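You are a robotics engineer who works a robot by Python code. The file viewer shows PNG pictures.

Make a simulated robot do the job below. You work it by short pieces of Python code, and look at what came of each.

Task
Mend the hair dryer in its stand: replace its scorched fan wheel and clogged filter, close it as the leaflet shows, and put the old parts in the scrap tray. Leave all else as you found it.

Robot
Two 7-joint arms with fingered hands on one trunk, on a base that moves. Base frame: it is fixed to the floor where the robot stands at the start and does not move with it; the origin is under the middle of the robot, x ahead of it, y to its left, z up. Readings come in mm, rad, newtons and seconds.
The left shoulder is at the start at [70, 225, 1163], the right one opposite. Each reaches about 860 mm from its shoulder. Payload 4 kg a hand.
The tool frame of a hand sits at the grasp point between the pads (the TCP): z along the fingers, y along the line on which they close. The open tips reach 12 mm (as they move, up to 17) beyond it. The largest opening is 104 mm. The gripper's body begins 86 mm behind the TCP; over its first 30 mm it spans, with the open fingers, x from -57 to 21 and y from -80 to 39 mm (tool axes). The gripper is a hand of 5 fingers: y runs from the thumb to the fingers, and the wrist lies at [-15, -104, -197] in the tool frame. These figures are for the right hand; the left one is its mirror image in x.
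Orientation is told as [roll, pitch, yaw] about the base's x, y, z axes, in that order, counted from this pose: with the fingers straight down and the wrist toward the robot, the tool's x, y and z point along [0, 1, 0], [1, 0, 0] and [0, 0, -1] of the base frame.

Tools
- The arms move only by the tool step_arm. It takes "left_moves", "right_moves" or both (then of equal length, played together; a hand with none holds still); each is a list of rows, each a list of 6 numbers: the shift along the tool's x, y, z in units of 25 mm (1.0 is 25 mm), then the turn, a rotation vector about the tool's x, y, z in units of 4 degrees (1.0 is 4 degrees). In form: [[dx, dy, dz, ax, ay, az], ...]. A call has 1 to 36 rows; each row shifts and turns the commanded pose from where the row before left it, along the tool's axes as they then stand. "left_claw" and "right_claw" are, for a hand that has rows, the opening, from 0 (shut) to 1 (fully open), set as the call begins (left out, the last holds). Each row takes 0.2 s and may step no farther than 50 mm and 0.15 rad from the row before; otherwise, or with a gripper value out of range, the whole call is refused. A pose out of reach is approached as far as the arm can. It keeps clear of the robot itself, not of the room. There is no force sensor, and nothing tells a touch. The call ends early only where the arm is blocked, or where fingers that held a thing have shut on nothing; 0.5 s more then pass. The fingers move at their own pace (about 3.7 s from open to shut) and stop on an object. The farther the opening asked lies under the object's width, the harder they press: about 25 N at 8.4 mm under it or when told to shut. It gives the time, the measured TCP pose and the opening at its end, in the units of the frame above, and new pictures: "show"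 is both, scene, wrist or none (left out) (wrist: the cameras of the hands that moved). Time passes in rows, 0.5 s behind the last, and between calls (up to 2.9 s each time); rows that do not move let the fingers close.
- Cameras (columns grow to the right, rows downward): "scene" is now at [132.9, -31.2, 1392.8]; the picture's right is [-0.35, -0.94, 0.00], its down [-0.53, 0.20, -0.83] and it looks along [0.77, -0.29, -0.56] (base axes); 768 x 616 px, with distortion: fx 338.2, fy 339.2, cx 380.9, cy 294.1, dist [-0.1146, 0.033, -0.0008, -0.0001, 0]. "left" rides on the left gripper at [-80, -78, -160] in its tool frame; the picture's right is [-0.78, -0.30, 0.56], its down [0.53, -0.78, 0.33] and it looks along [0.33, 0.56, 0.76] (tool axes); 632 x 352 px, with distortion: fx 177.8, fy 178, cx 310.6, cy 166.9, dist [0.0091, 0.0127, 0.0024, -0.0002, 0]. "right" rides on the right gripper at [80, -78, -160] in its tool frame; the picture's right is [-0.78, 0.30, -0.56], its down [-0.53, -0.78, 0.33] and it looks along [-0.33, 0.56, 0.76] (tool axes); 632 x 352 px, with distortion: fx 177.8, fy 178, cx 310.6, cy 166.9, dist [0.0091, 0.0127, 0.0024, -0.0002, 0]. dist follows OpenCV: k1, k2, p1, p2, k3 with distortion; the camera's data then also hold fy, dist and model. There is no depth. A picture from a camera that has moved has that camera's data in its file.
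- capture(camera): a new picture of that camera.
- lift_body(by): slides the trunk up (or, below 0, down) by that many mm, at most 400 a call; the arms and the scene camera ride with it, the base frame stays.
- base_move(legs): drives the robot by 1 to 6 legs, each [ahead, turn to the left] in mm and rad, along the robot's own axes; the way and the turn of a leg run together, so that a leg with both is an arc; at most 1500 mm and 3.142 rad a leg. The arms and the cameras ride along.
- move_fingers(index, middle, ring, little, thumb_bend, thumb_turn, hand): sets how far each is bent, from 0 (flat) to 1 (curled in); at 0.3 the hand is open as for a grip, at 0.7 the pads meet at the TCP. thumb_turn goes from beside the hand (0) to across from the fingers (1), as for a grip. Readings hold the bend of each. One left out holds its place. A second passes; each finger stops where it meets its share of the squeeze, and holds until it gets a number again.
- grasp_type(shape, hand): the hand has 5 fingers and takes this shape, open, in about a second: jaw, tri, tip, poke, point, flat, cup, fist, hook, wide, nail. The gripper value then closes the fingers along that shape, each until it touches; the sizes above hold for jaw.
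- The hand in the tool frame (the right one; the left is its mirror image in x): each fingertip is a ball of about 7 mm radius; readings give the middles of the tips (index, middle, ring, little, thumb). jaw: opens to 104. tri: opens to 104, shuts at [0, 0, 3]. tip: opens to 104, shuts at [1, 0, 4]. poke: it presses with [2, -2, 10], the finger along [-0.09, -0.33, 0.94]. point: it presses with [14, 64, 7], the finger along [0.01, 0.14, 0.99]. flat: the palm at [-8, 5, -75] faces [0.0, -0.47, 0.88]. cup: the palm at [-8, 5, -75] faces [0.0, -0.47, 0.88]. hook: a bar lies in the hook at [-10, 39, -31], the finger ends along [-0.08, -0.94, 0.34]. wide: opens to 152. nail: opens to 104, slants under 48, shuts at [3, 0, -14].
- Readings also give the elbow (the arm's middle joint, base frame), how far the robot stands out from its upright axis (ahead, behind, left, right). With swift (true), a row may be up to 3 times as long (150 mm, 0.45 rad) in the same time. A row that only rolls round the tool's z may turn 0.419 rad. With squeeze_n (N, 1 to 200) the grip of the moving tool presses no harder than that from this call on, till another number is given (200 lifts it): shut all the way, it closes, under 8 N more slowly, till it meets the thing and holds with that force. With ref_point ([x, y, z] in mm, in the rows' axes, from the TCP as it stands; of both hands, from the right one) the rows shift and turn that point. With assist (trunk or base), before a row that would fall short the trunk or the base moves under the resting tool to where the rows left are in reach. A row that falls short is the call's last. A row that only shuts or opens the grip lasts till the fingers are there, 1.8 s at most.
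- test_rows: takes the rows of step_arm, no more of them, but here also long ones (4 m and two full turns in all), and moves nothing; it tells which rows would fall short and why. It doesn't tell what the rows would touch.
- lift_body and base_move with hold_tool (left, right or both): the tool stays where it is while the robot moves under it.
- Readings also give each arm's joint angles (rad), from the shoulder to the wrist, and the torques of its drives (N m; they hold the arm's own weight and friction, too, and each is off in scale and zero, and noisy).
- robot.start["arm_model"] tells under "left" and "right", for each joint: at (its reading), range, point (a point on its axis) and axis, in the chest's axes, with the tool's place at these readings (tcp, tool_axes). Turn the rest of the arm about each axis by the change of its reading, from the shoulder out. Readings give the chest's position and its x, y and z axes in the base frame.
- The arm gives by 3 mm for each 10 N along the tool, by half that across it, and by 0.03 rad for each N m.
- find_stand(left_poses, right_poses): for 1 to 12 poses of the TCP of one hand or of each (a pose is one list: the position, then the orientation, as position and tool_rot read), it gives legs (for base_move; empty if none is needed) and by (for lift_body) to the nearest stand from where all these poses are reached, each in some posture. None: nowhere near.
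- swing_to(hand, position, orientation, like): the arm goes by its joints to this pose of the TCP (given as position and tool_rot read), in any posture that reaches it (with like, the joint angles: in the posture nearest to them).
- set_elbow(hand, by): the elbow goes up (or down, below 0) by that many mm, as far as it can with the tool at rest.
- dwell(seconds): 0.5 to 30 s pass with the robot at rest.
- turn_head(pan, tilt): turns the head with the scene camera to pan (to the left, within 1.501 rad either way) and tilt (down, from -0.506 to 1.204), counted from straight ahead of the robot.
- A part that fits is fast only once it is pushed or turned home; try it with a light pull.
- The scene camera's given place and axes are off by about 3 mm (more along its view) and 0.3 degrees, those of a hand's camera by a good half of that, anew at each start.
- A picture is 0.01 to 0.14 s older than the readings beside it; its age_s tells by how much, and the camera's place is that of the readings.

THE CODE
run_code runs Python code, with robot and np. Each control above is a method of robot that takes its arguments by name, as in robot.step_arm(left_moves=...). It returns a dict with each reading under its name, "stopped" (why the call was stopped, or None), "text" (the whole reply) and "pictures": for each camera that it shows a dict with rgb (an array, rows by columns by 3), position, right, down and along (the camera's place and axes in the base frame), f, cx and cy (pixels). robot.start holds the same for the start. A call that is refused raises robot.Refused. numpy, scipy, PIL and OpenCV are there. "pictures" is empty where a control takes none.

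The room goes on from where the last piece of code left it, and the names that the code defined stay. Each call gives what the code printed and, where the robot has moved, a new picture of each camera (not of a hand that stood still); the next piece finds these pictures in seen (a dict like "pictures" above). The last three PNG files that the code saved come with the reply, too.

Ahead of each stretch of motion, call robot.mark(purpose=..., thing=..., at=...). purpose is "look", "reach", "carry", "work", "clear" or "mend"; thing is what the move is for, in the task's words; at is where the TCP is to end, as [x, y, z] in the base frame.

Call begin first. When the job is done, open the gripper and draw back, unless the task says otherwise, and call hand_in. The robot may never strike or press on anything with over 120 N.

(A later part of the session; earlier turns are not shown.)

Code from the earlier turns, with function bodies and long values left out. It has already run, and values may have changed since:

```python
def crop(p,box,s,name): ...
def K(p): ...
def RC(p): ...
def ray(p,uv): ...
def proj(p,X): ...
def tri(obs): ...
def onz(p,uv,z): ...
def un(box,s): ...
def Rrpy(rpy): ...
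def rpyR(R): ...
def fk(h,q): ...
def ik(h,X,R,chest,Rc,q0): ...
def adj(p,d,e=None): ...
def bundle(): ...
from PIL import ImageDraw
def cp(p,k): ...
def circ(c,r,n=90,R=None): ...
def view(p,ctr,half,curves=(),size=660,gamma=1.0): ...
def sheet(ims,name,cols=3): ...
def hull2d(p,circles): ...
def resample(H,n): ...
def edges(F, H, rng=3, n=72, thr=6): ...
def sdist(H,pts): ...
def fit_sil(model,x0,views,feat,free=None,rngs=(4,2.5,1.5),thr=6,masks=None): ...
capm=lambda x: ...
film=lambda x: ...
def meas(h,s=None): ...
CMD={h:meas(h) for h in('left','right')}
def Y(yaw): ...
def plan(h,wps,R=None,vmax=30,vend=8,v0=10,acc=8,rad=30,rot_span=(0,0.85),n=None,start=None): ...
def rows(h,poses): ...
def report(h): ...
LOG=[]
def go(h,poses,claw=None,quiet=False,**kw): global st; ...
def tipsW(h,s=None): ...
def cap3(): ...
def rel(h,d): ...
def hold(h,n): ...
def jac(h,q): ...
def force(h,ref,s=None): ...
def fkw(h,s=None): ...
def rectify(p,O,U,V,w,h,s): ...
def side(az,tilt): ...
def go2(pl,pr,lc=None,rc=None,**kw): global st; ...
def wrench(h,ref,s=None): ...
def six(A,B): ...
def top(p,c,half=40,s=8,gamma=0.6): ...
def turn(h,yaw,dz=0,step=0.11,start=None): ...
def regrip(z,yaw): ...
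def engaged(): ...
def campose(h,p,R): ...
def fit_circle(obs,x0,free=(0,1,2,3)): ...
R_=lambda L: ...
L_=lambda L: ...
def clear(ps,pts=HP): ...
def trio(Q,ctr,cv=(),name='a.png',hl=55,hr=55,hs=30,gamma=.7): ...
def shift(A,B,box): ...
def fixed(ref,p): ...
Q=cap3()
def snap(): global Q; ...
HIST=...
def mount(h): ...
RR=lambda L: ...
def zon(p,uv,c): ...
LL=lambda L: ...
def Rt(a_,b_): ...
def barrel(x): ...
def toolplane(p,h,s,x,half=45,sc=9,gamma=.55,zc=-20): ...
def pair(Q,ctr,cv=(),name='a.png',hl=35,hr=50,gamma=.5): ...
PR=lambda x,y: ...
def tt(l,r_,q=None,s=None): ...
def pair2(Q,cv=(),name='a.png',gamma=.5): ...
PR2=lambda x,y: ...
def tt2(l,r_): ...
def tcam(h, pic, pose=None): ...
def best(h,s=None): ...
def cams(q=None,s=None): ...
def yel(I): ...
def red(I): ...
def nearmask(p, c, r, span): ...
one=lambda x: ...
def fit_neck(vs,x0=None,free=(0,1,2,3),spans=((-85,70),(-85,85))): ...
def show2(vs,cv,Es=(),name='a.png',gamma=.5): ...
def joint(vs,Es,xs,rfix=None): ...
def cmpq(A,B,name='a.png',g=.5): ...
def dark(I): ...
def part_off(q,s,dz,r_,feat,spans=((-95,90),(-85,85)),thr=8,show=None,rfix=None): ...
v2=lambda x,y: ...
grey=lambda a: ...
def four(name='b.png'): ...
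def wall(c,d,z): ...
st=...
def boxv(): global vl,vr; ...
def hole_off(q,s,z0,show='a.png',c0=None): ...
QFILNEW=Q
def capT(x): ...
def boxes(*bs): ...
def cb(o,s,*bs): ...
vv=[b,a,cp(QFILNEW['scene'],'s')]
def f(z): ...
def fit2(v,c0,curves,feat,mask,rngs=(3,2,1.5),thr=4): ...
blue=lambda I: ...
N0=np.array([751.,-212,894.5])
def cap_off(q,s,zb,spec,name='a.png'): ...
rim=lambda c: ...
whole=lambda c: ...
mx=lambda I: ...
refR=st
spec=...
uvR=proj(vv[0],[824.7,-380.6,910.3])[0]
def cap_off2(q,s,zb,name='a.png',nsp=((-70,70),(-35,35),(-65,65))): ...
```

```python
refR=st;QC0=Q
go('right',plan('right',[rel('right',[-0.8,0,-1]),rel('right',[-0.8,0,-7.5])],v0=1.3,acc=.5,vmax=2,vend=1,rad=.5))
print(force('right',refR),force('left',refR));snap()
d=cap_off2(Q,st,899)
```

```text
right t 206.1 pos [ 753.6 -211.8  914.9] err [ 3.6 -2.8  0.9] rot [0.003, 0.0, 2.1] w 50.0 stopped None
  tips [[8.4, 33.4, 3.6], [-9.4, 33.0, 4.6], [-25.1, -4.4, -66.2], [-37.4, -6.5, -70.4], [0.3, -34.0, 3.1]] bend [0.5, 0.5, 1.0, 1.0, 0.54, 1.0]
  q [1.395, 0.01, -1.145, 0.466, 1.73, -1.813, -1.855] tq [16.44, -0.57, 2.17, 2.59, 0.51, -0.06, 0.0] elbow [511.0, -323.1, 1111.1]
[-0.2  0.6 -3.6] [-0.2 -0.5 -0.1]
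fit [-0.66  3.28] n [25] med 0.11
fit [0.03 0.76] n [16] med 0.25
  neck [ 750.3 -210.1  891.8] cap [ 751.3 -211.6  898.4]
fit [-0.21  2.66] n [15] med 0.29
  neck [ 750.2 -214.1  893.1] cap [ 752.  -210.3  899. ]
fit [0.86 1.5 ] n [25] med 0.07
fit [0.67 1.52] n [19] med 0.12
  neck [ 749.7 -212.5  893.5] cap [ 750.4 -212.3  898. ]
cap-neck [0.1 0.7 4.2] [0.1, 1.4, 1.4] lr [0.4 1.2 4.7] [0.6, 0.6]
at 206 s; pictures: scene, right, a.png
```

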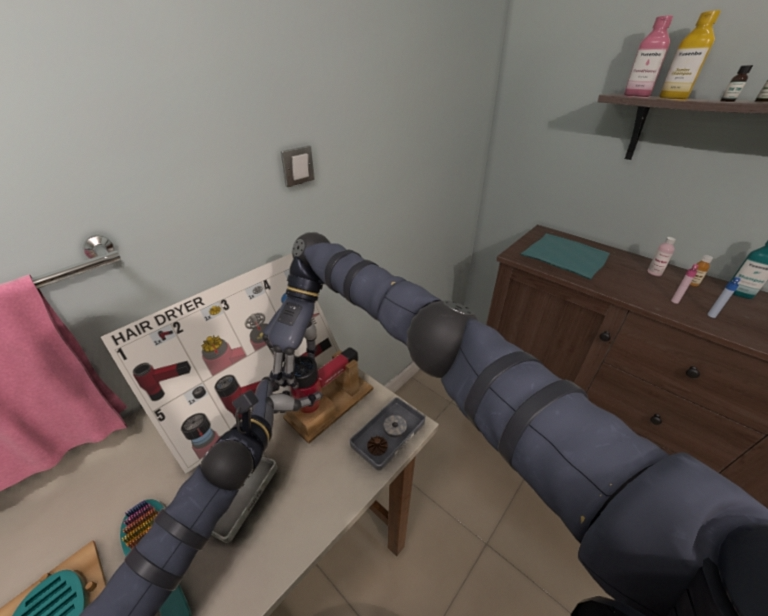

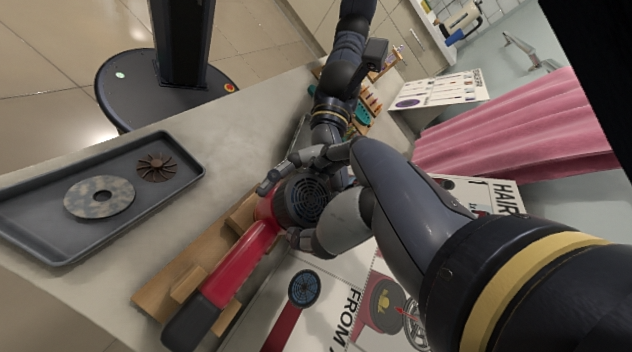

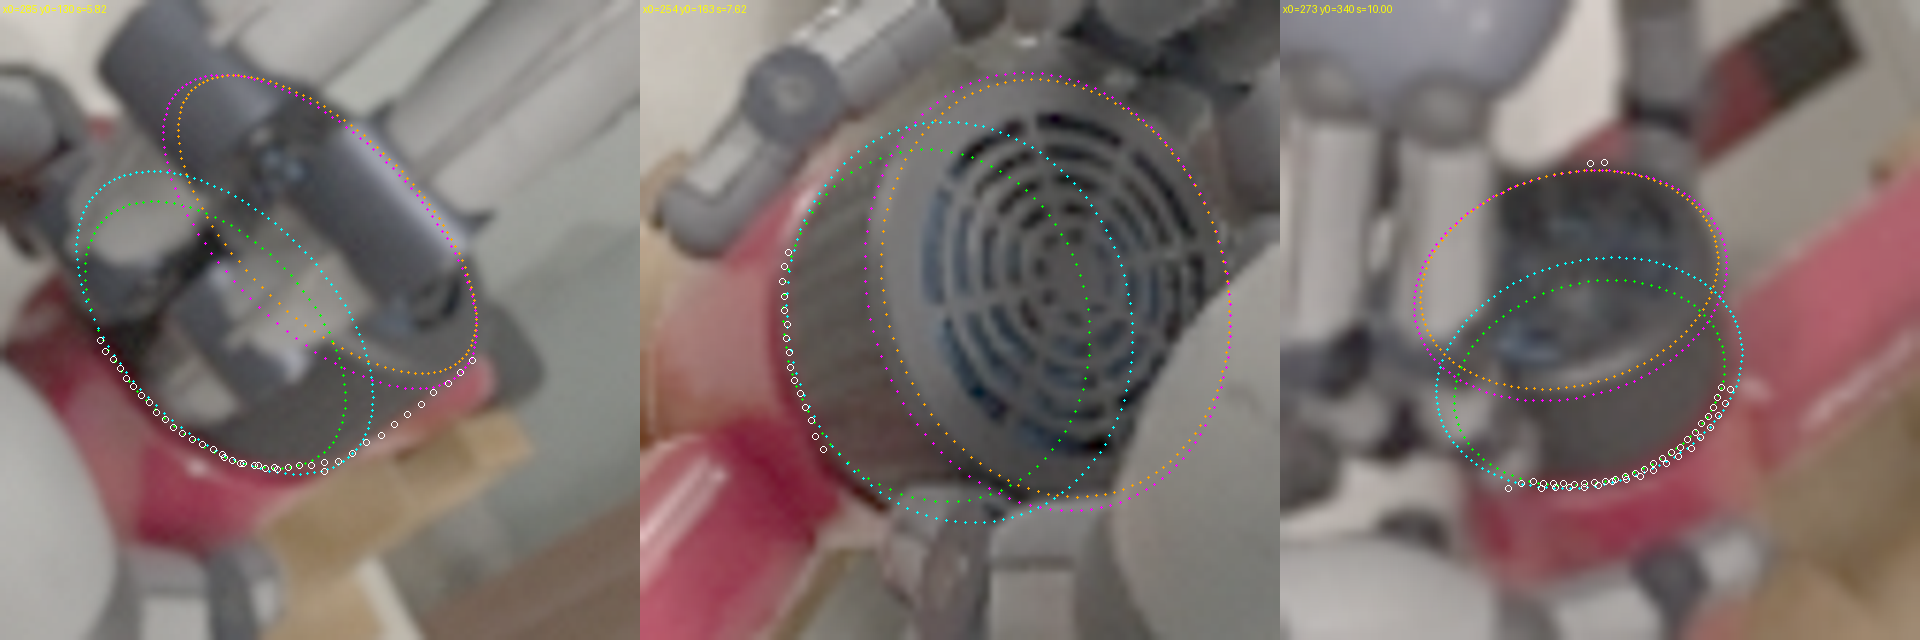

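```python
QC1=Q;stC1=st
for h,c,s in LOG:
    if h=='right' and np.linalg.norm(c[0][:2]-[752,-212])<6 and (s['time_s']<70 or s['time_s']>200):
        print(s['time_s'],c[0].round(1),round(rpyR(c[1])[2],2),'meas',s['right_position'],s['right_tool_rot'][2],'fk',fkw('right',s),s['right_width'],s['right_joint angles'],s['right_joint torques'])
```

```text
8.7 [ 751.7 -212.8  912. ] 0.5 meas [750.5, -214.0, 912.6] 0.498 fk [ 750.6 -212.7  912.2] 78.4 [0.967, 0.374, -0.838, 1.574, 0.895, -1.339, 0.103] [15.1, -0.17, 4.9, 3.75, 0.0, 0.86, -0.02]
10.4 [ 752.5 -211.8  908. ] 0.5 meas [753.4, -212.3, 906.9] 0.498 fk [ 752.1 -212.   908. ] 53.1 [0.962, 0.37, -0.841, 1.566, 0.888, -1.33, 0.099] [15.33, 0.63, 5.08, 3.81, 0.06, 0.85, 0.02]
11.6 [ 752.5 -211.8  917. ] 0.5 meas [752.7, -212.5, 914.9] 0.496 fk [ 751.1 -211.7  916. ] 47.1 [0.974, 0.37, -0.836, 1.573, 0.897, -1.347, 0.105] [18.37, -0.77, 6.6, 4.93, 0.1, 1.43, 0.11]
16.4 [ 752.5 -211.8  908. ] 0.5 meas [753.2, -212.5, 907.0] 0.498 fk [ 752.  -211.6  907.5] 46.5 [0.962, 0.368, -0.841, 1.564, 0.888, -1.332, 0.098] [16.84, -0.21, 6.15, 4.61, 0.03, 1.35, 0.09]
17.9 [ 752.5 -211.8  906.8] 0.5 meas [752.5, -211.2, 907.4] 0.498 fk [ 751.5 -212.5  907.7] 46.5 [0.96, 0.372, -0.84, 1.569, 0.888, -1.33, 0.099] [16.71, 0.33, 5.62, 4.19, 0.03, 0.71, 0.12]
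21.2 [ 752.5 -211.8  918.8] 0.5 meas [753.0, -212.9, 918.0] 0.495 fk [ 751.7 -212.8  918.1] 45.1 [0.977, 0.37, -0.833, 1.573, 0.897, -1.351, 0.105] [19.15, -2.16, 7.03, 5.27, 0.26, 1.77, 0.11]
22.7 [ 752.5 -211.8  906.5] 0.5 meas [752.9, -211.2, 906.9] 0.496 fk [ 752.5 -211.8  907.5] 45.1 [0.962, 0.367, -0.84, 1.562, 0.887, -1.332, 0.098] [16.27, -0.81, 5.58, 3.54, -0.04, 1.25, 0.04]
25.8 [ 752.5 -211.8  915.5] 0.5 meas [752.3, -212.9, 913.0] 0.496 fk [ 752.3 -212.   913.8] 45.1 [0.972, 0.367, -0.836, 1.566, 0.894, -1.344, 0.099] [21.3, -0.53, 8.26, 5.52, 0.1, 1.89, 0.14]
26.7 [ 752.5 -211.8  919.5] 0.5 meas [752.0, -213.1, 913.5] 0.495 fk [ 751.4 -212.4  912.7] 45.0 [0.97, 0.368, -0.836, 1.567, 0.894, -1.346, 0.101] [24.32, -3.79, 9.65, 7.38, 0.38, 2.81, 0.28]
27.8 [ 752.5 -211.8  916.5] 0.62 meas [751.6, -214.2, 912.0] 0.615 fk [ 751.6 -212.8  911.4] 45.0 [0.977, 0.372, -0.831, 1.532, 0.976, -1.326, -0.044] [23.69, -2.4, 8.93, 7.0, 0.85, 2.58, 0.06]
29.1 [ 752.5 -211.8  924.5] 0.5 meas [752.6, -214.1, 915.4] 0.501 fk [ 751.5 -212.   914.8] 43.6 [0.972, 0.368, -0.834, 1.569, 0.897, -1.347, 0.096] [28.05, -4.72, 11.21, 9.12, 1.03, 3.25, 0.4]
30.9 [ 752.5 -211.8  912.5] 0.85 meas [752.5, -211.9, 910.8] 0.849 fk [ 752.  -210.7  910.9] 43.8 [1.007, 0.356, -0.824, 1.433, 1.143, -1.335, -0.339] [21.57, -3.48, 7.39, 5.84, 1.18, 1.93, 0.1]
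32.3 [ 752.5 -211.8  912.5] 1.37 meas [752.5, -212.2, 910.6] 1.373 fk [ 751.6 -211.4  910.4] 43.7 [1.105, 0.262, -0.819, 1.127, 1.421, -1.511, -0.977] [22.6, -1.67, 6.72, 5.41, 1.29, 1.23, 0.02]
33.8 [ 752.5 -211.8  912.5] 2.2 meas [752.6, -212.1, 910.6] 2.197 fk [ 751.6 -212.2  910.5] 44.2 [1.396, -0.089, -0.932, 0.29, 1.473, -1.902, -2.033] [23.44, -2.57, 2.6, 4.98, 1.42, -0.76, 0.11]
37.9 [ 752.5 -211.8  909.5] -0.8 meas [752.0, -211.2, 910.3] -0.797 fk [ 751.7 -210.6  909.9] 76.0 [1.115, 0.176, -1.126, 1.508, 0.4, -1.881, 1.494] [15.97, -1.34, 4.93, 3.54, -0.41, 0.18, -0.02]
42.7 [ 752.2 -212.   914.5] 0.7 meas [751.6, -211.9, 912.7] 0.698 fk [ 751.5 -211.3  911.6] 46.4 [1.154, 0.475, -1.108, 1.499, 1.215, -1.143, -0.059] [20.94, 0.14, 9.22, 3.34, -0.17, 1.84, 0.09]
45.2 [ 752.2 -212.   915.5] 2.1 meas [751.7, -212.3, 912.5] 2.098 fk [ 751.3 -211.2  911.4] 45.7 [1.375, 0.012, -1.094, 0.48, 1.677, -1.82, -1.85] [23.16, -2.92, 4.18, 3.99, 1.64, -0.55, 0.11]
48.9 [ 752.2 -212.   910.5] -0.8 meas [752.1, -211.7, 909.5] -0.801 fk [ 751.9 -210.9  909.5] 70.6 [1.176, 0.204, -1.213, 1.51, 0.489, -1.848, 1.564] [16.02, -1.77, 5.4, 2.79, -0.58, -0.05, 0.04]
53.5 [ 752.2 -212.   915.5] 1.15 meas [752.3, -212.3, 912.3] 1.147 fk [ 751.2 -211.6  913.4] 46.6 [1.227, 0.417, -1.14, 1.271, 1.58, -1.227, -0.684] [21.94, 0.15, 8.42, 3.59, 1.05, 1.55, 0.12]
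55.3 [ 752.2 -212.   916. ] 2.1 meas [752.9, -211.3, 913.1] 2.104 fk [ 751.8 -211.5  914.1] 45.9 [1.389, 0.021, -1.145, 0.485, 1.733, -1.808, -1.852] [21.97, -2.2, 5.05, 4.24, 1.8, -0.25, 0.02]
59.2 [ 752.2 -212.   911.5] -0.8 meas [751.8, -212.2, 910.3] -0.8 fk [ 751.4 -213.2  910. ] 72.4 [1.206, 0.215, -1.251, 1.508, 0.529, -1.838, 1.585] [15.66, -0.36, 5.47, 2.77, -0.54, -0.06, 0.08]
64.8 [ 752.2 -212.   916.5] 1.2 meas [752.3, -212.2, 915.0] 1.2 fk [ 752.1 -212.2  915.8] 46.1 [1.244, 0.412, -1.155, 1.241, 1.63, -1.236, -0.756] [16.68, 0.57, 5.82, 2.45, 0.44, 0.53, -0.03]
202.1 [ 752.2 -212.   942. ] 2.1 meas [753.5, -215.3, 939.3] 2.1 fk [ 752.9 -214.9  939.4] 49.9 [1.433, 0.019, -1.147, 0.473, 1.752, -1.845, -1.833] [19.24, -0.08, 3.18, 3.16, 0.66, -0.12, 0.1]
203.3 [ 751.8 -209.2  932.5] 2.1 meas [754.2, -212.3, 929.1] 2.1 fk [ 753.2 -211.8  930.8] 49.9 [1.421, 0.01, -1.147, 0.463, 1.744, -1.833, -1.843] [18.92, -1.25, 2.9, 2.53, 0.69, -0.21, 0.0]
204.7 [ 750.8 -209.   921.5] 2.1 meas [753.7, -211.6, 918.5] 2.1 fk [ 752.7 -211.7  919.3] 49.9 [1.403, 0.009, -1.147, 0.459, 1.735, -1.819, -1.854] [18.59, -1.23, 2.96, 2.74, 0.66, -0.21, 0.05]
206.1 [ 750. -209.  914.] 2.1 meas [753.6, -211.8, 914.9] 2.1 fk [ 752.3 -210.5  915.5] 50.0 [1.395, 0.01, -1.145, 0.466, 1.73, -1.813, -1.855] [16.44, -0.57, 2.17, 2.59, 0.51, -0.06, 0.0]
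at 206 s; pictures: none, as the robot has not moved
```

```python
AX=np.array([749.4,-209.6])
def stroke(yaw,z,off0,off1,step=0.2):
    ps=turn('right',yaw,z-CMD['right'][0][2],step=step);y0=rpyR(CMD['right'][1])[2]
    p0,R0=CMD['right'];e=p0[:2]-(AX-R0[:2,0]*off0);out=[]
    for p,R in ps:
        t=(rpyR(R)[2]-y0)/(yaw-y0)
        out.append((np.r_[AX-R[:2,0]*(off0+(off1-off0)*t)+e*(1-t),p[2]],R))
    return out
ps=hold('right',2)+stroke(-0.8,911.6,1.5,1.0)
robot.mark(purpose="work",thing="cap",at=[752,-212,909])
go2(hold('left',len(ps)),ps,lc=0,rc=0,squeeze_n=25)
refm08=[s for h,c,s in LOG if h=='right' and abs(s['time_s']-59.2)<.05][0]
print(wrench('right',refm08),force('left',refR));snap()
six(Q,HIST[4][0])
```

```text
left t 210.3 pos [ 750.1 -219.1  866.5] err [-1.1 -0.1  1.6] rot [-1.219, -0.002, 0.08] w 46.3 stopped None
  tips [[-9.4, 31.7, 3.7], [8.7, 33.1, 3.5], [25.7, -5.0, -64.8], [36.3, -6.1, -70.4], [0.1, -31.6, 3.7]] bend [0.51, 0.49, 1.0, 1.0, 0.55, 1.0]
  q [0.452, 0.314, -0.805, 1.656, 0.054, -0.515, 1.852] tq [10.64, 0.59, 4.08, 6.7, -0.61, 0.88, 0.02] elbow [473.5, 225.4, 882.5]
right t 210.3 pos [ 750.9 -212.5  912.9] err [ 2.2 -2.2  1.3] rot [-0.003, 0.0, -0.794] w 47.0 stopped None
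  tips [[8.4, 33.4, 3.6], [-8.5, 32.3, 4.1], [-25.1, -4.4, -66.2], [-37.4, -6.5, -70.4], [0.3, -34.0, 3.1]] bend [0.5, 0.51, 1.0, 1.0, 0.55, 1.0]
  q [1.18, 0.208, -1.21, 1.517, 0.496, -1.857, 1.553] tq [13.75, -0.6, 3.61, 1.88, -0.13, -0.09, 0.09] elbow [472.5, -381.9, 1043.4]
[ 0.68 -0.02 -5.25 -0.04] [-2.7  4.   0.1]
at 210 s; pictures: scene, right, left, a.png
```

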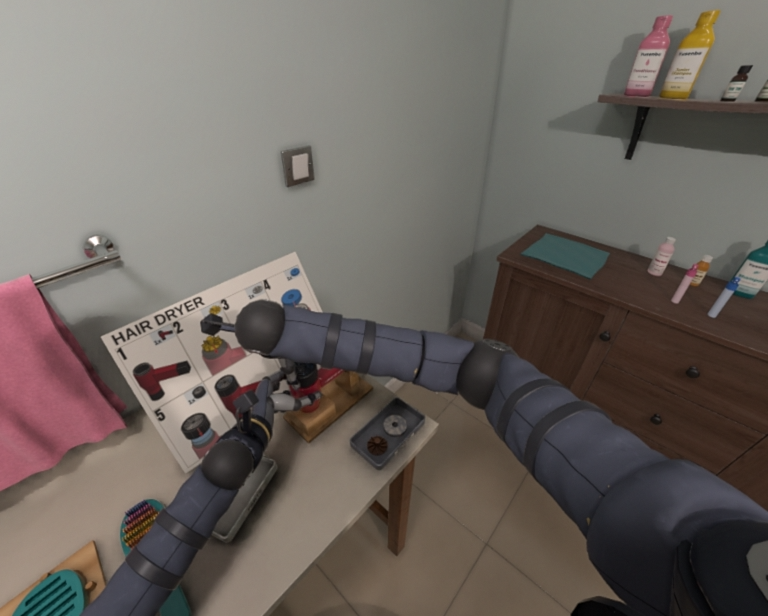

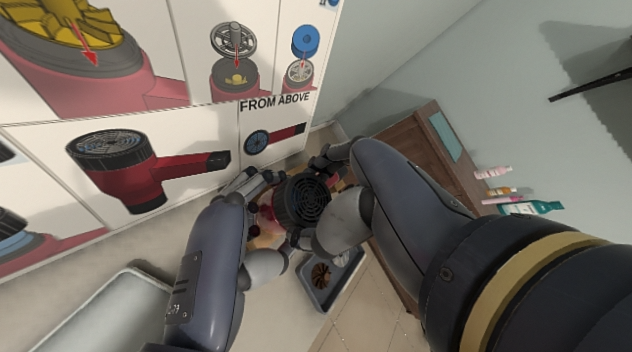

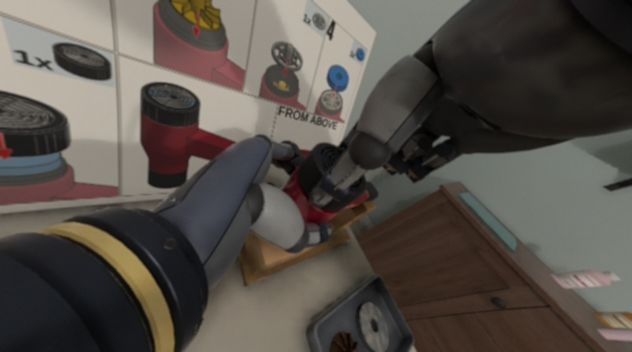

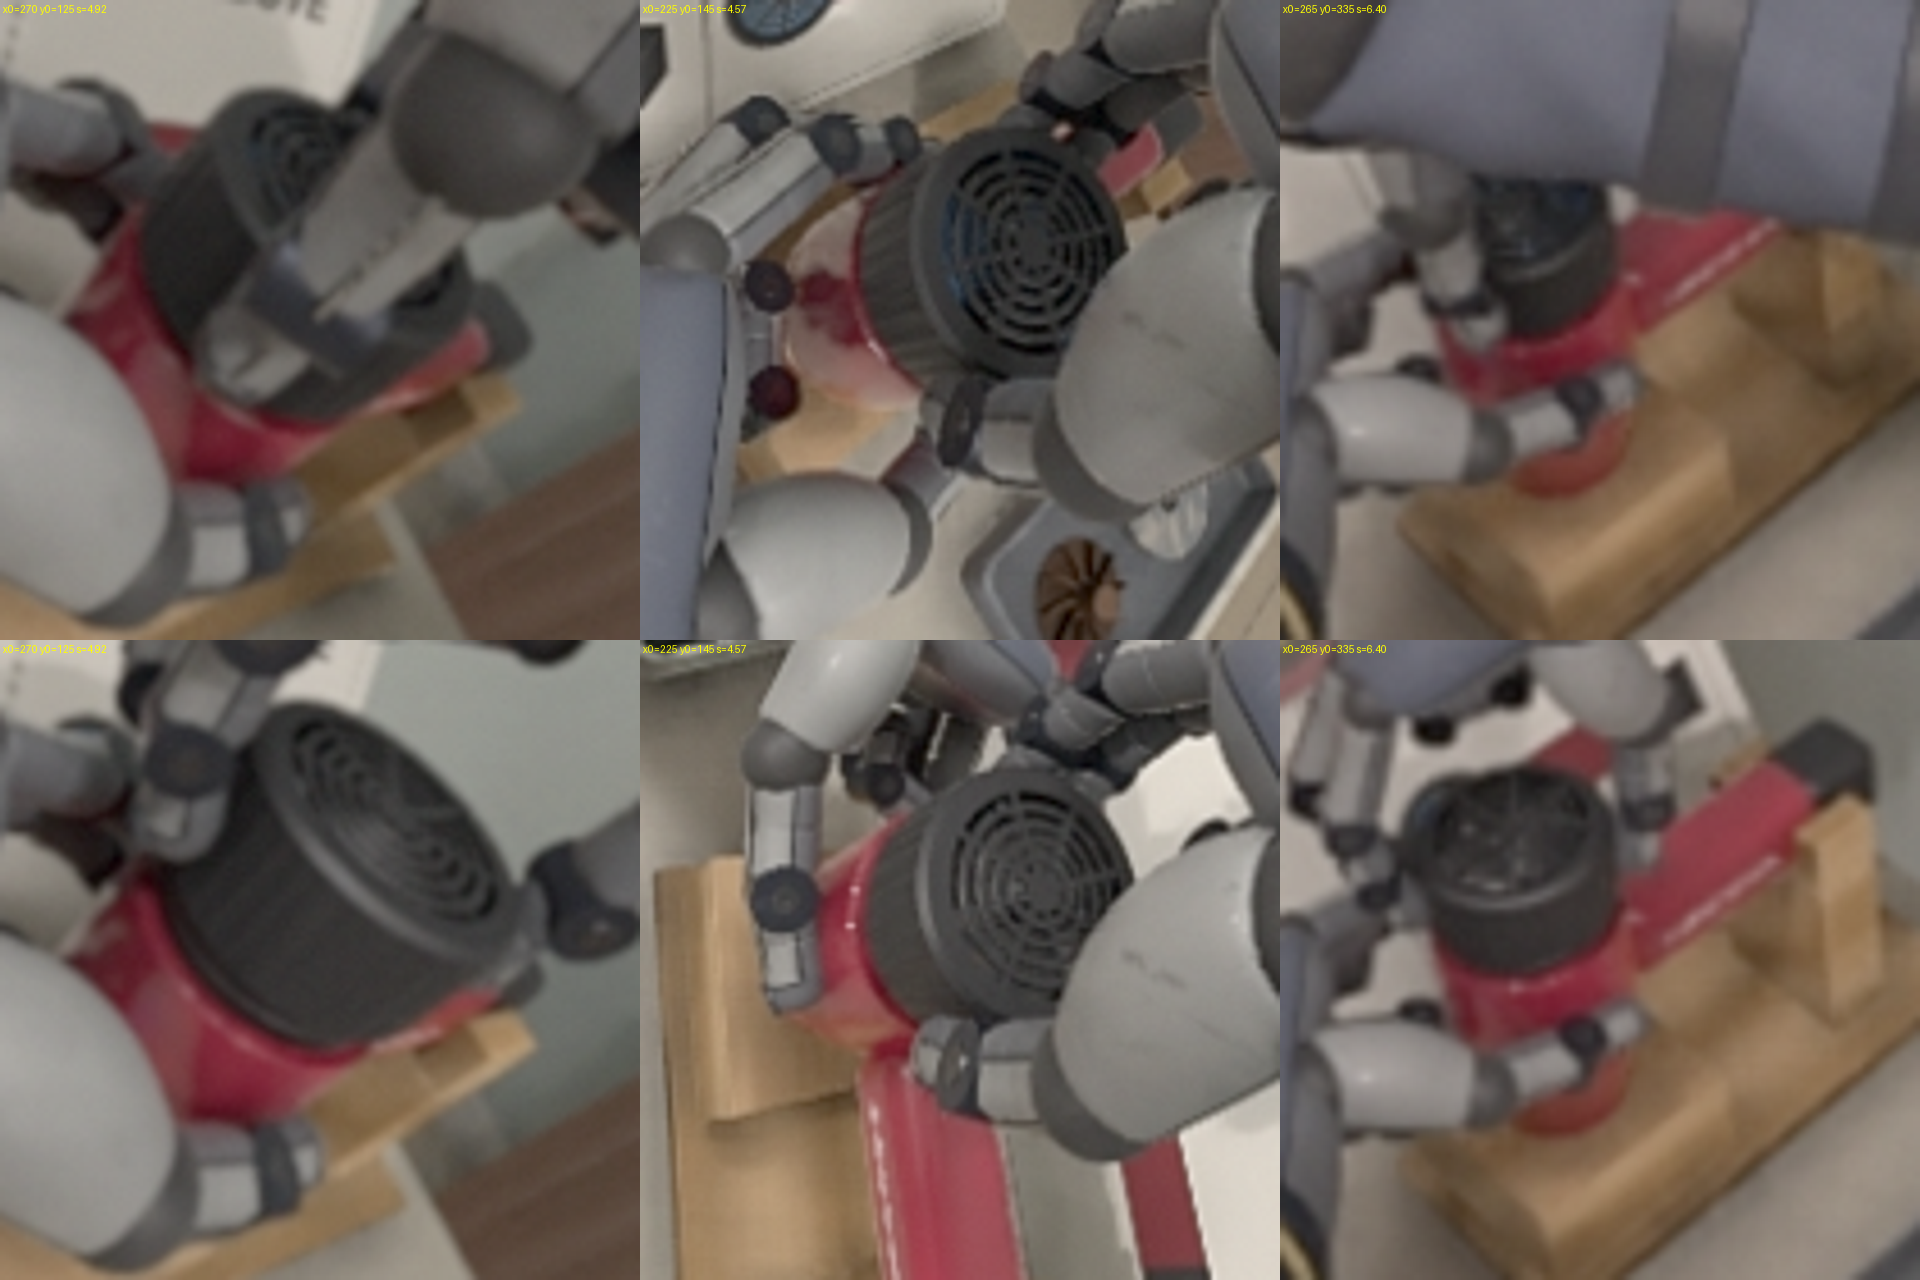

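```python
QC2=Q;stC2=st
def regrip2(z,yaw):
    p_=(np.r_[AX,z],CMD['right'][1])
    go('right',[p_]*3+turn('right',yaw,step=0.26,start=p_),claw=0.68)
regrip2(913.3,2.1);ref21=st;QC3=snap()
go('right',hold('right',5)+stroke(-0.8,910.0,0,0),claw=0,squeeze_n=25)
print(wrench('right',refm08),force('left',refR));QC4=snap();stC4=st
six(QC3,QC4)
```

```text
right t 214.2 pos [ 752.  -212.4  910.7] err [ 2.6 -2.8 -2.6] rot [0.0, 0.004, 2.106] w 70.7 stopped None
  tips [[8.6, 41.9, 4.1], [-9.2, 42.5, 4.6], [-25.6, -6.7, -56.8], [-36.4, -7.7, -62.5], [-0.3, -43.5, 2.9]] bend [0.43, 0.43, 0.95, 0.96, 0.43, 0.99]
  q [1.386, 0.021, -1.154, 0.485, 1.733, -1.805, -1.855] tq [18.71, -1.12, 3.35, 2.63, 0.65, -0.15, 0.05] elbow [509.2, -329.0, 1112.5]
right t 219.7 pos [ 749.9 -212.4  909.4] err [ 0.5 -2.8 -0.6] rot [0.0, 0.003, -0.797] w 46.7 stopped None
  tips [[9.3, 33.3, 4.2], [-8.9, 32.5, 4.5], [-25.0, -4.1, -64.9], [-37.5, -4.7, -70.2], [1.2, -34.5, 3.1]] bend [0.5, 0.5, 1.0, 1.0, 0.55, 1.0]
  q [1.21, 0.22, -1.258, 1.513, 0.541, -1.829, 1.59] tq [15.22, 0.24, 4.63, 1.62, -0.61, -0.62, 0.07] elbow [473.2, -384.9, 1052.7]
[-0.45 -2.32 -1.85 -0.08] [-1.   2.9 -0.7]
at 220 s; pictures: scene, right, a.png
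```

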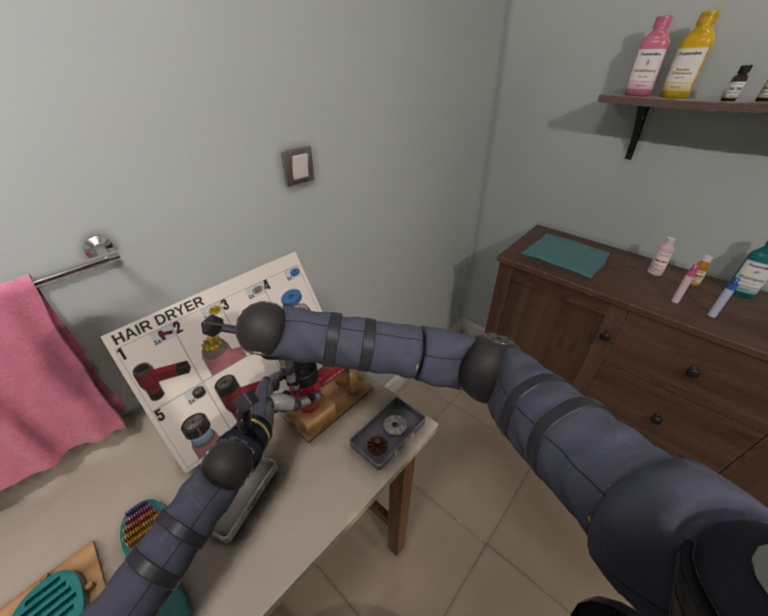

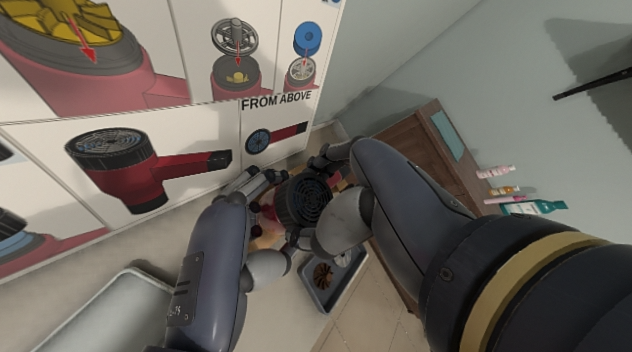

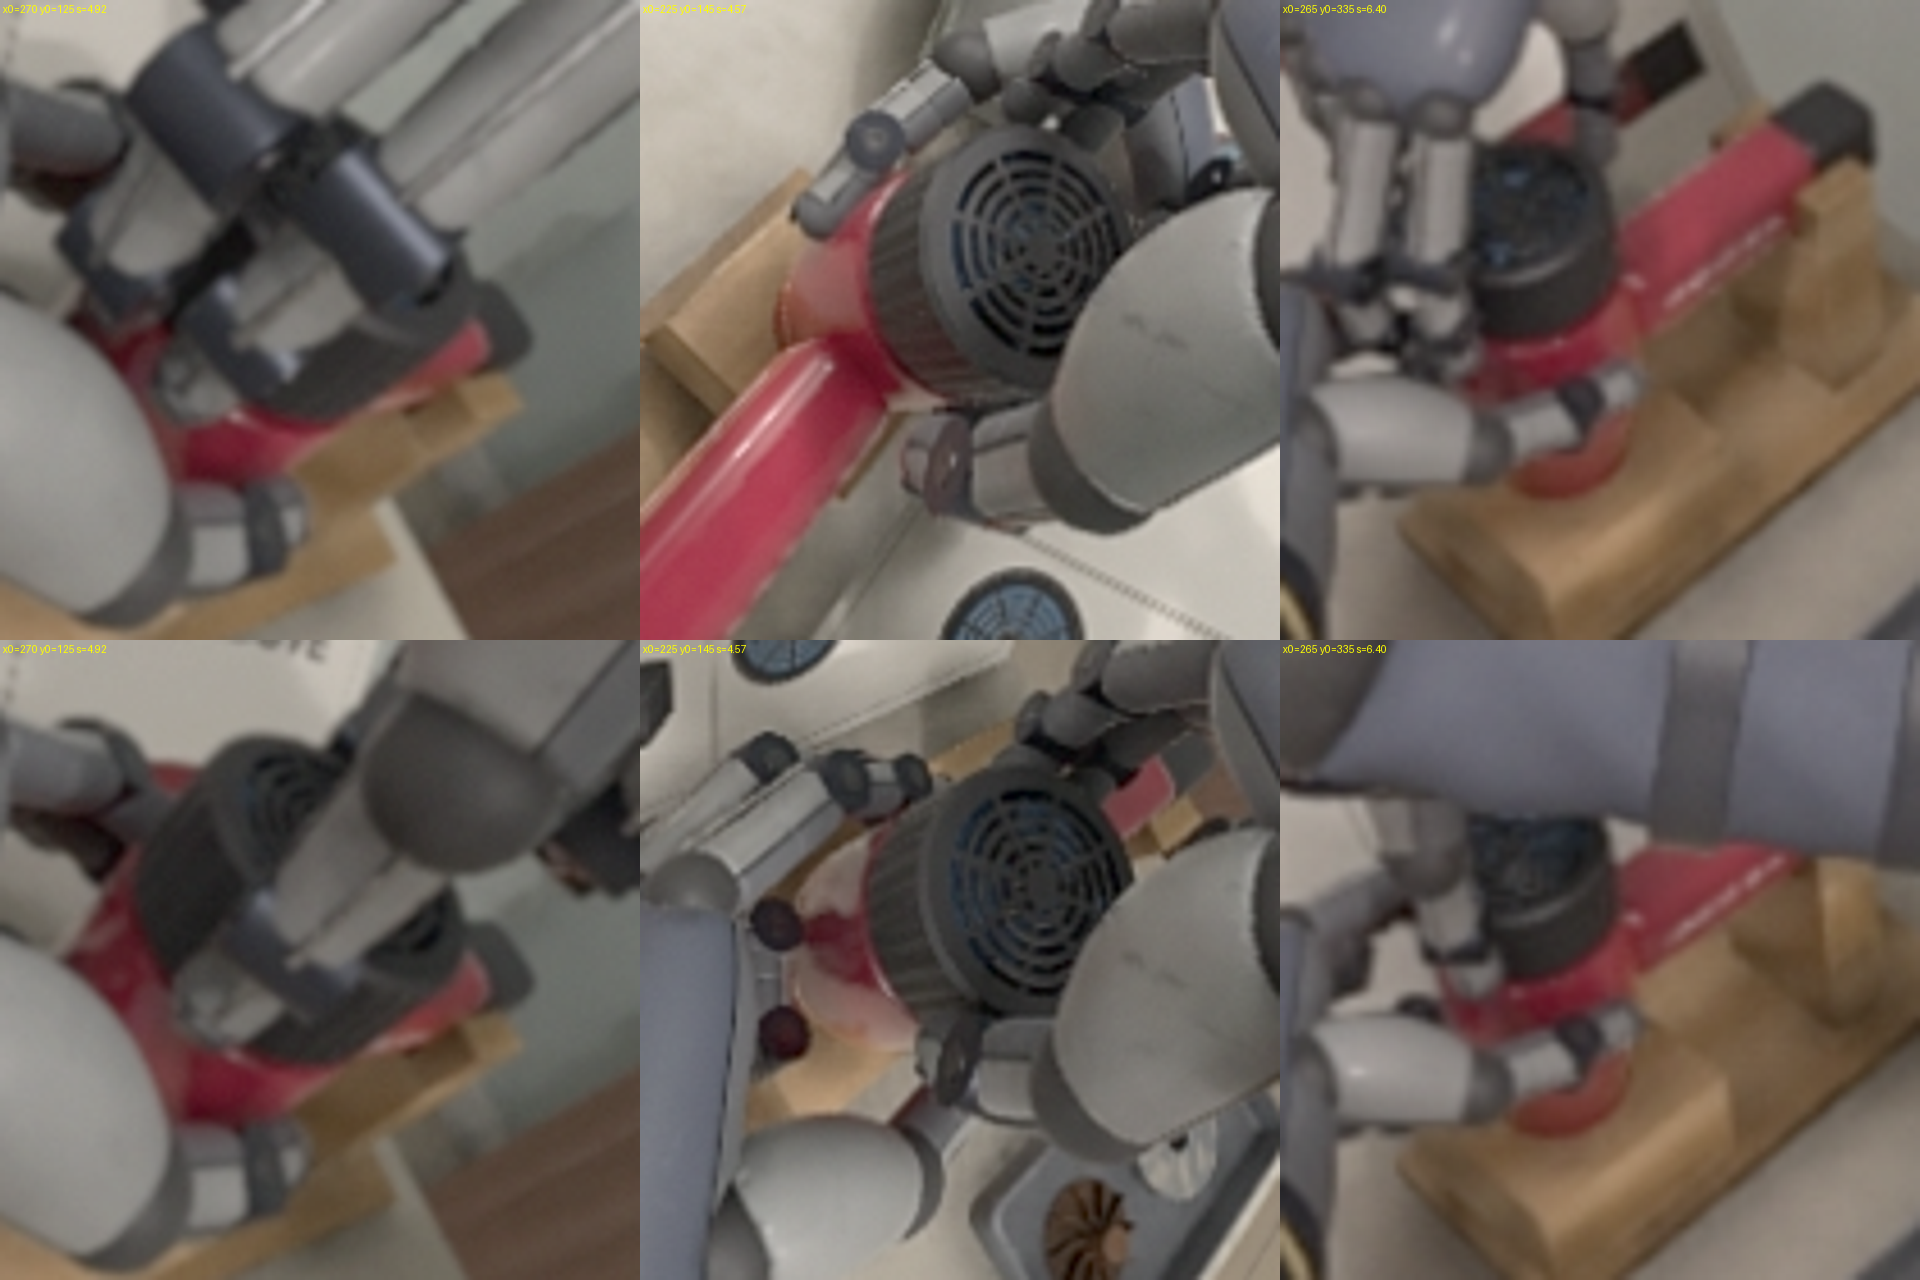

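```python
AX=np.array([749.6,-209.3])
regrip2(911.7,2.1);ref21=st;QC5=snap()
go('right',hold('right',5)+stroke(0.2,909.0,0,0),claw=0,squeeze_n=25)
def tz(h,s=None):
    # torque about the vertical from the three wrist drives alone (gravity has none about it)
    s=st if s is None else s
    J=jac(h,np.array(s[h+'_joint angles']));return np.linalg.solve(J[3:,4:].T,np.array(s[h+'_joint torques'])[4:]).round(2)
print('tz',tz('right'),tz('right',stC4),tz('right',ref21),wrench('left',refR))
QC6=snap();stC6=st
six(QC5,QC6)
```

```text
right t 223.8 pos [ 749.9 -212.2  909.1] err [ 0.3 -2.9 -2.6] rot [0.004, 0.003, 2.101] w 70.0 stopped None
  tips [[8.8, 42.6, 4.3], [-9.1, 42.3, 4.6], [-24.6, -7.1, -55.0], [-36.6, -9.0, -61.6], [0.6, -44.2, 3.0]] bend [0.43, 0.43, 0.95, 0.96, 0.43, 0.99]
  q [1.391, 0.021, -1.182, 0.48, 1.761, -1.798, -1.857] tq [19.43, -0.63, 2.77, 2.41, 0.64, -0.33, 0.03] elbow [512.6, -329.0, 1112.1]
right t 228.5 pos [ 751.3 -210.5  908. ] err [ 1.7 -1.2 -1. ] rot [-0.001, 0.002, 0.198] w 47.3 stopped None
  tips [[8.6, 32.1, 3.8], [-8.8, 32.5, 3.4], [-24.8, -4.0, -65.8], [-37.0, -5.0, -70.5], [0.3, -33.5, 2.8]] bend [0.51, 0.5, 1.0, 1.0, 0.55, 1.0]
  q [1.241, 0.49, -1.295, 1.639, 0.892, -1.187, 0.693] tq [14.2, 1.19, 5.58, 1.94, -0.55, 0.13, 0.04] elbow [431.2, -462.8, 1070.0]
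tz [-0.18 -0.54 -0.26] [-0.76 -0.12 -0.42] [0.57 0.47 0.05] [-2.88  3.81 -0.59  0.18]
at 228 s; pictures: scene, right, a.png
```

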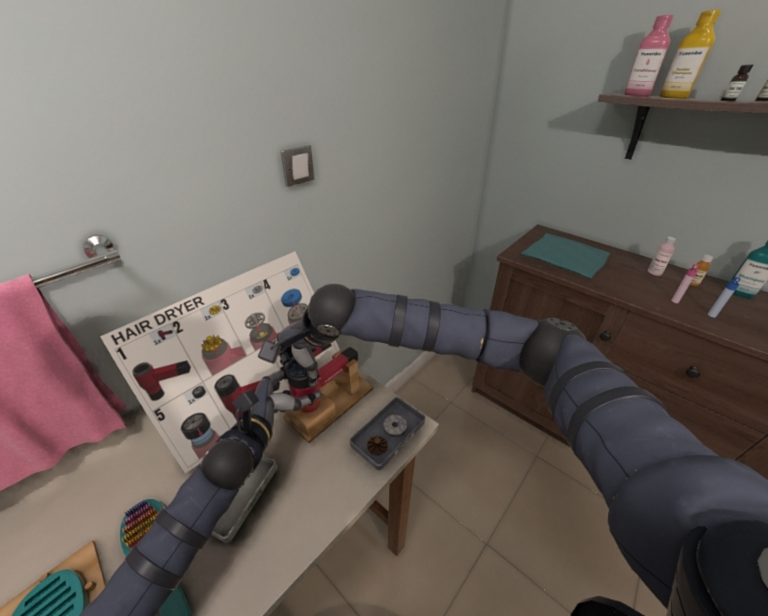

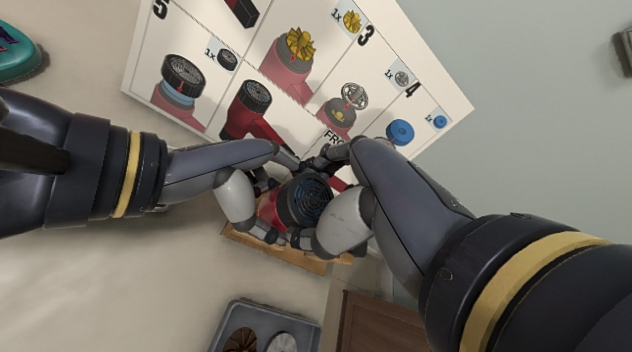

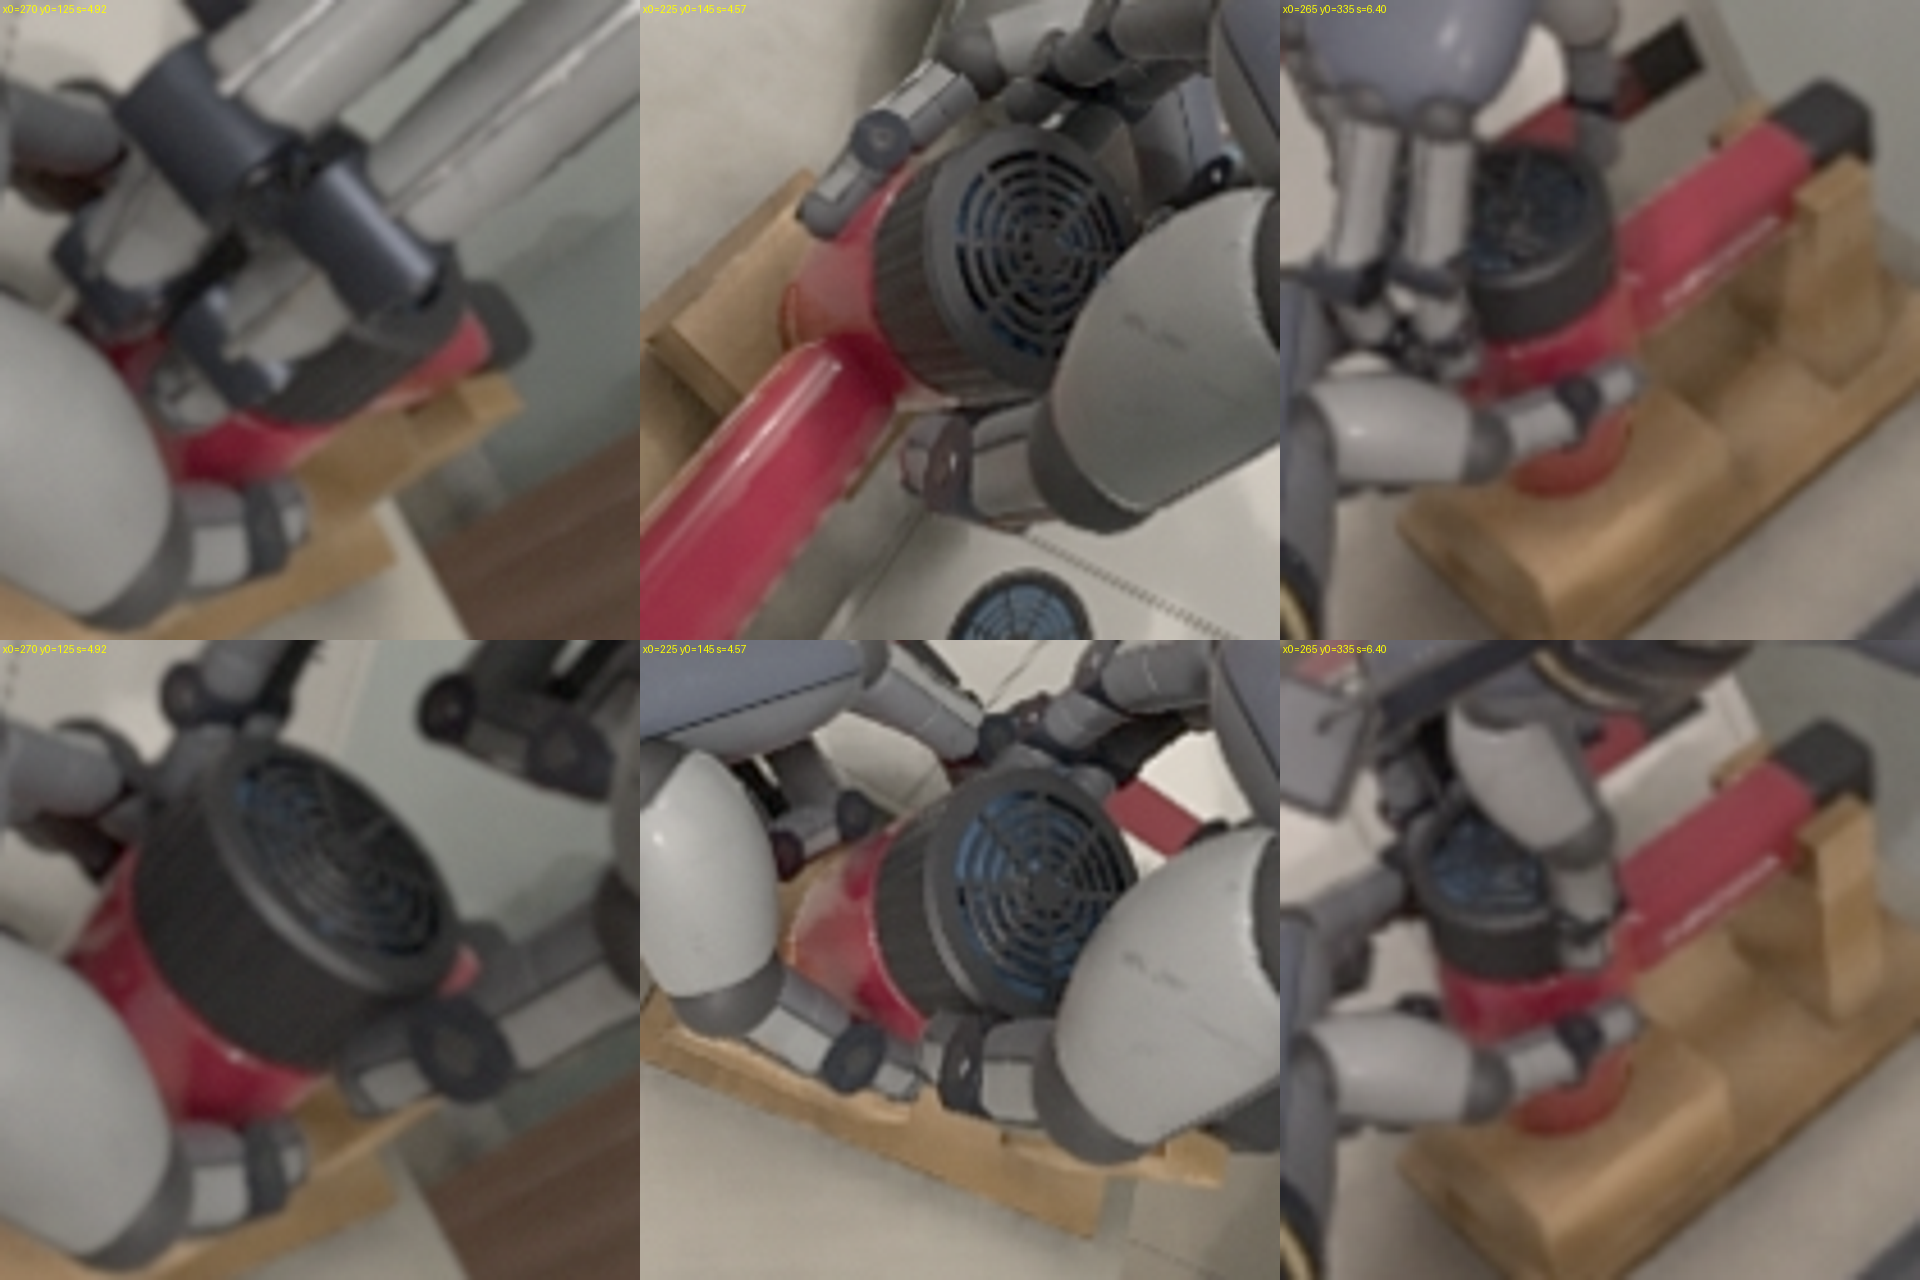

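```python
go('right',stroke(-0.8,908.3,0,0,step=0.13))
print(wrench('right',refm08),wrench('left',refR))
QC7=snap();stC7=st
six(QC6,QC7)
```

```text
right t 230.5 pos [ 752.6 -211.7  906.1] err [ 3.  -2.4 -2.2] rot [0.001, -0.001, -0.792] w 47.3 stopped None
  tips [[8.6, 32.1, 3.8], [-8.8, 32.5, 3.4], [-24.8, -4.0, -65.8], [-37.0, -5.0, -70.5], [0.3, -33.5, 2.8]] bend [0.51, 0.5, 1.0, 1.0, 0.55, 1.0]
  q [1.236, 0.225, -1.304, 1.508, 0.572, -1.806, 1.62] tq [15.18, 1.21, 5.17, 2.06, -0.62, -0.27, 0.02] elbow [474.5, -389.9, 1063.2]
[ 0.26 -1.73 -1.4   0.03] [-1.62  2.11 -1.43  0.13]
at 230 s; pictures: scene, right, a.png
```

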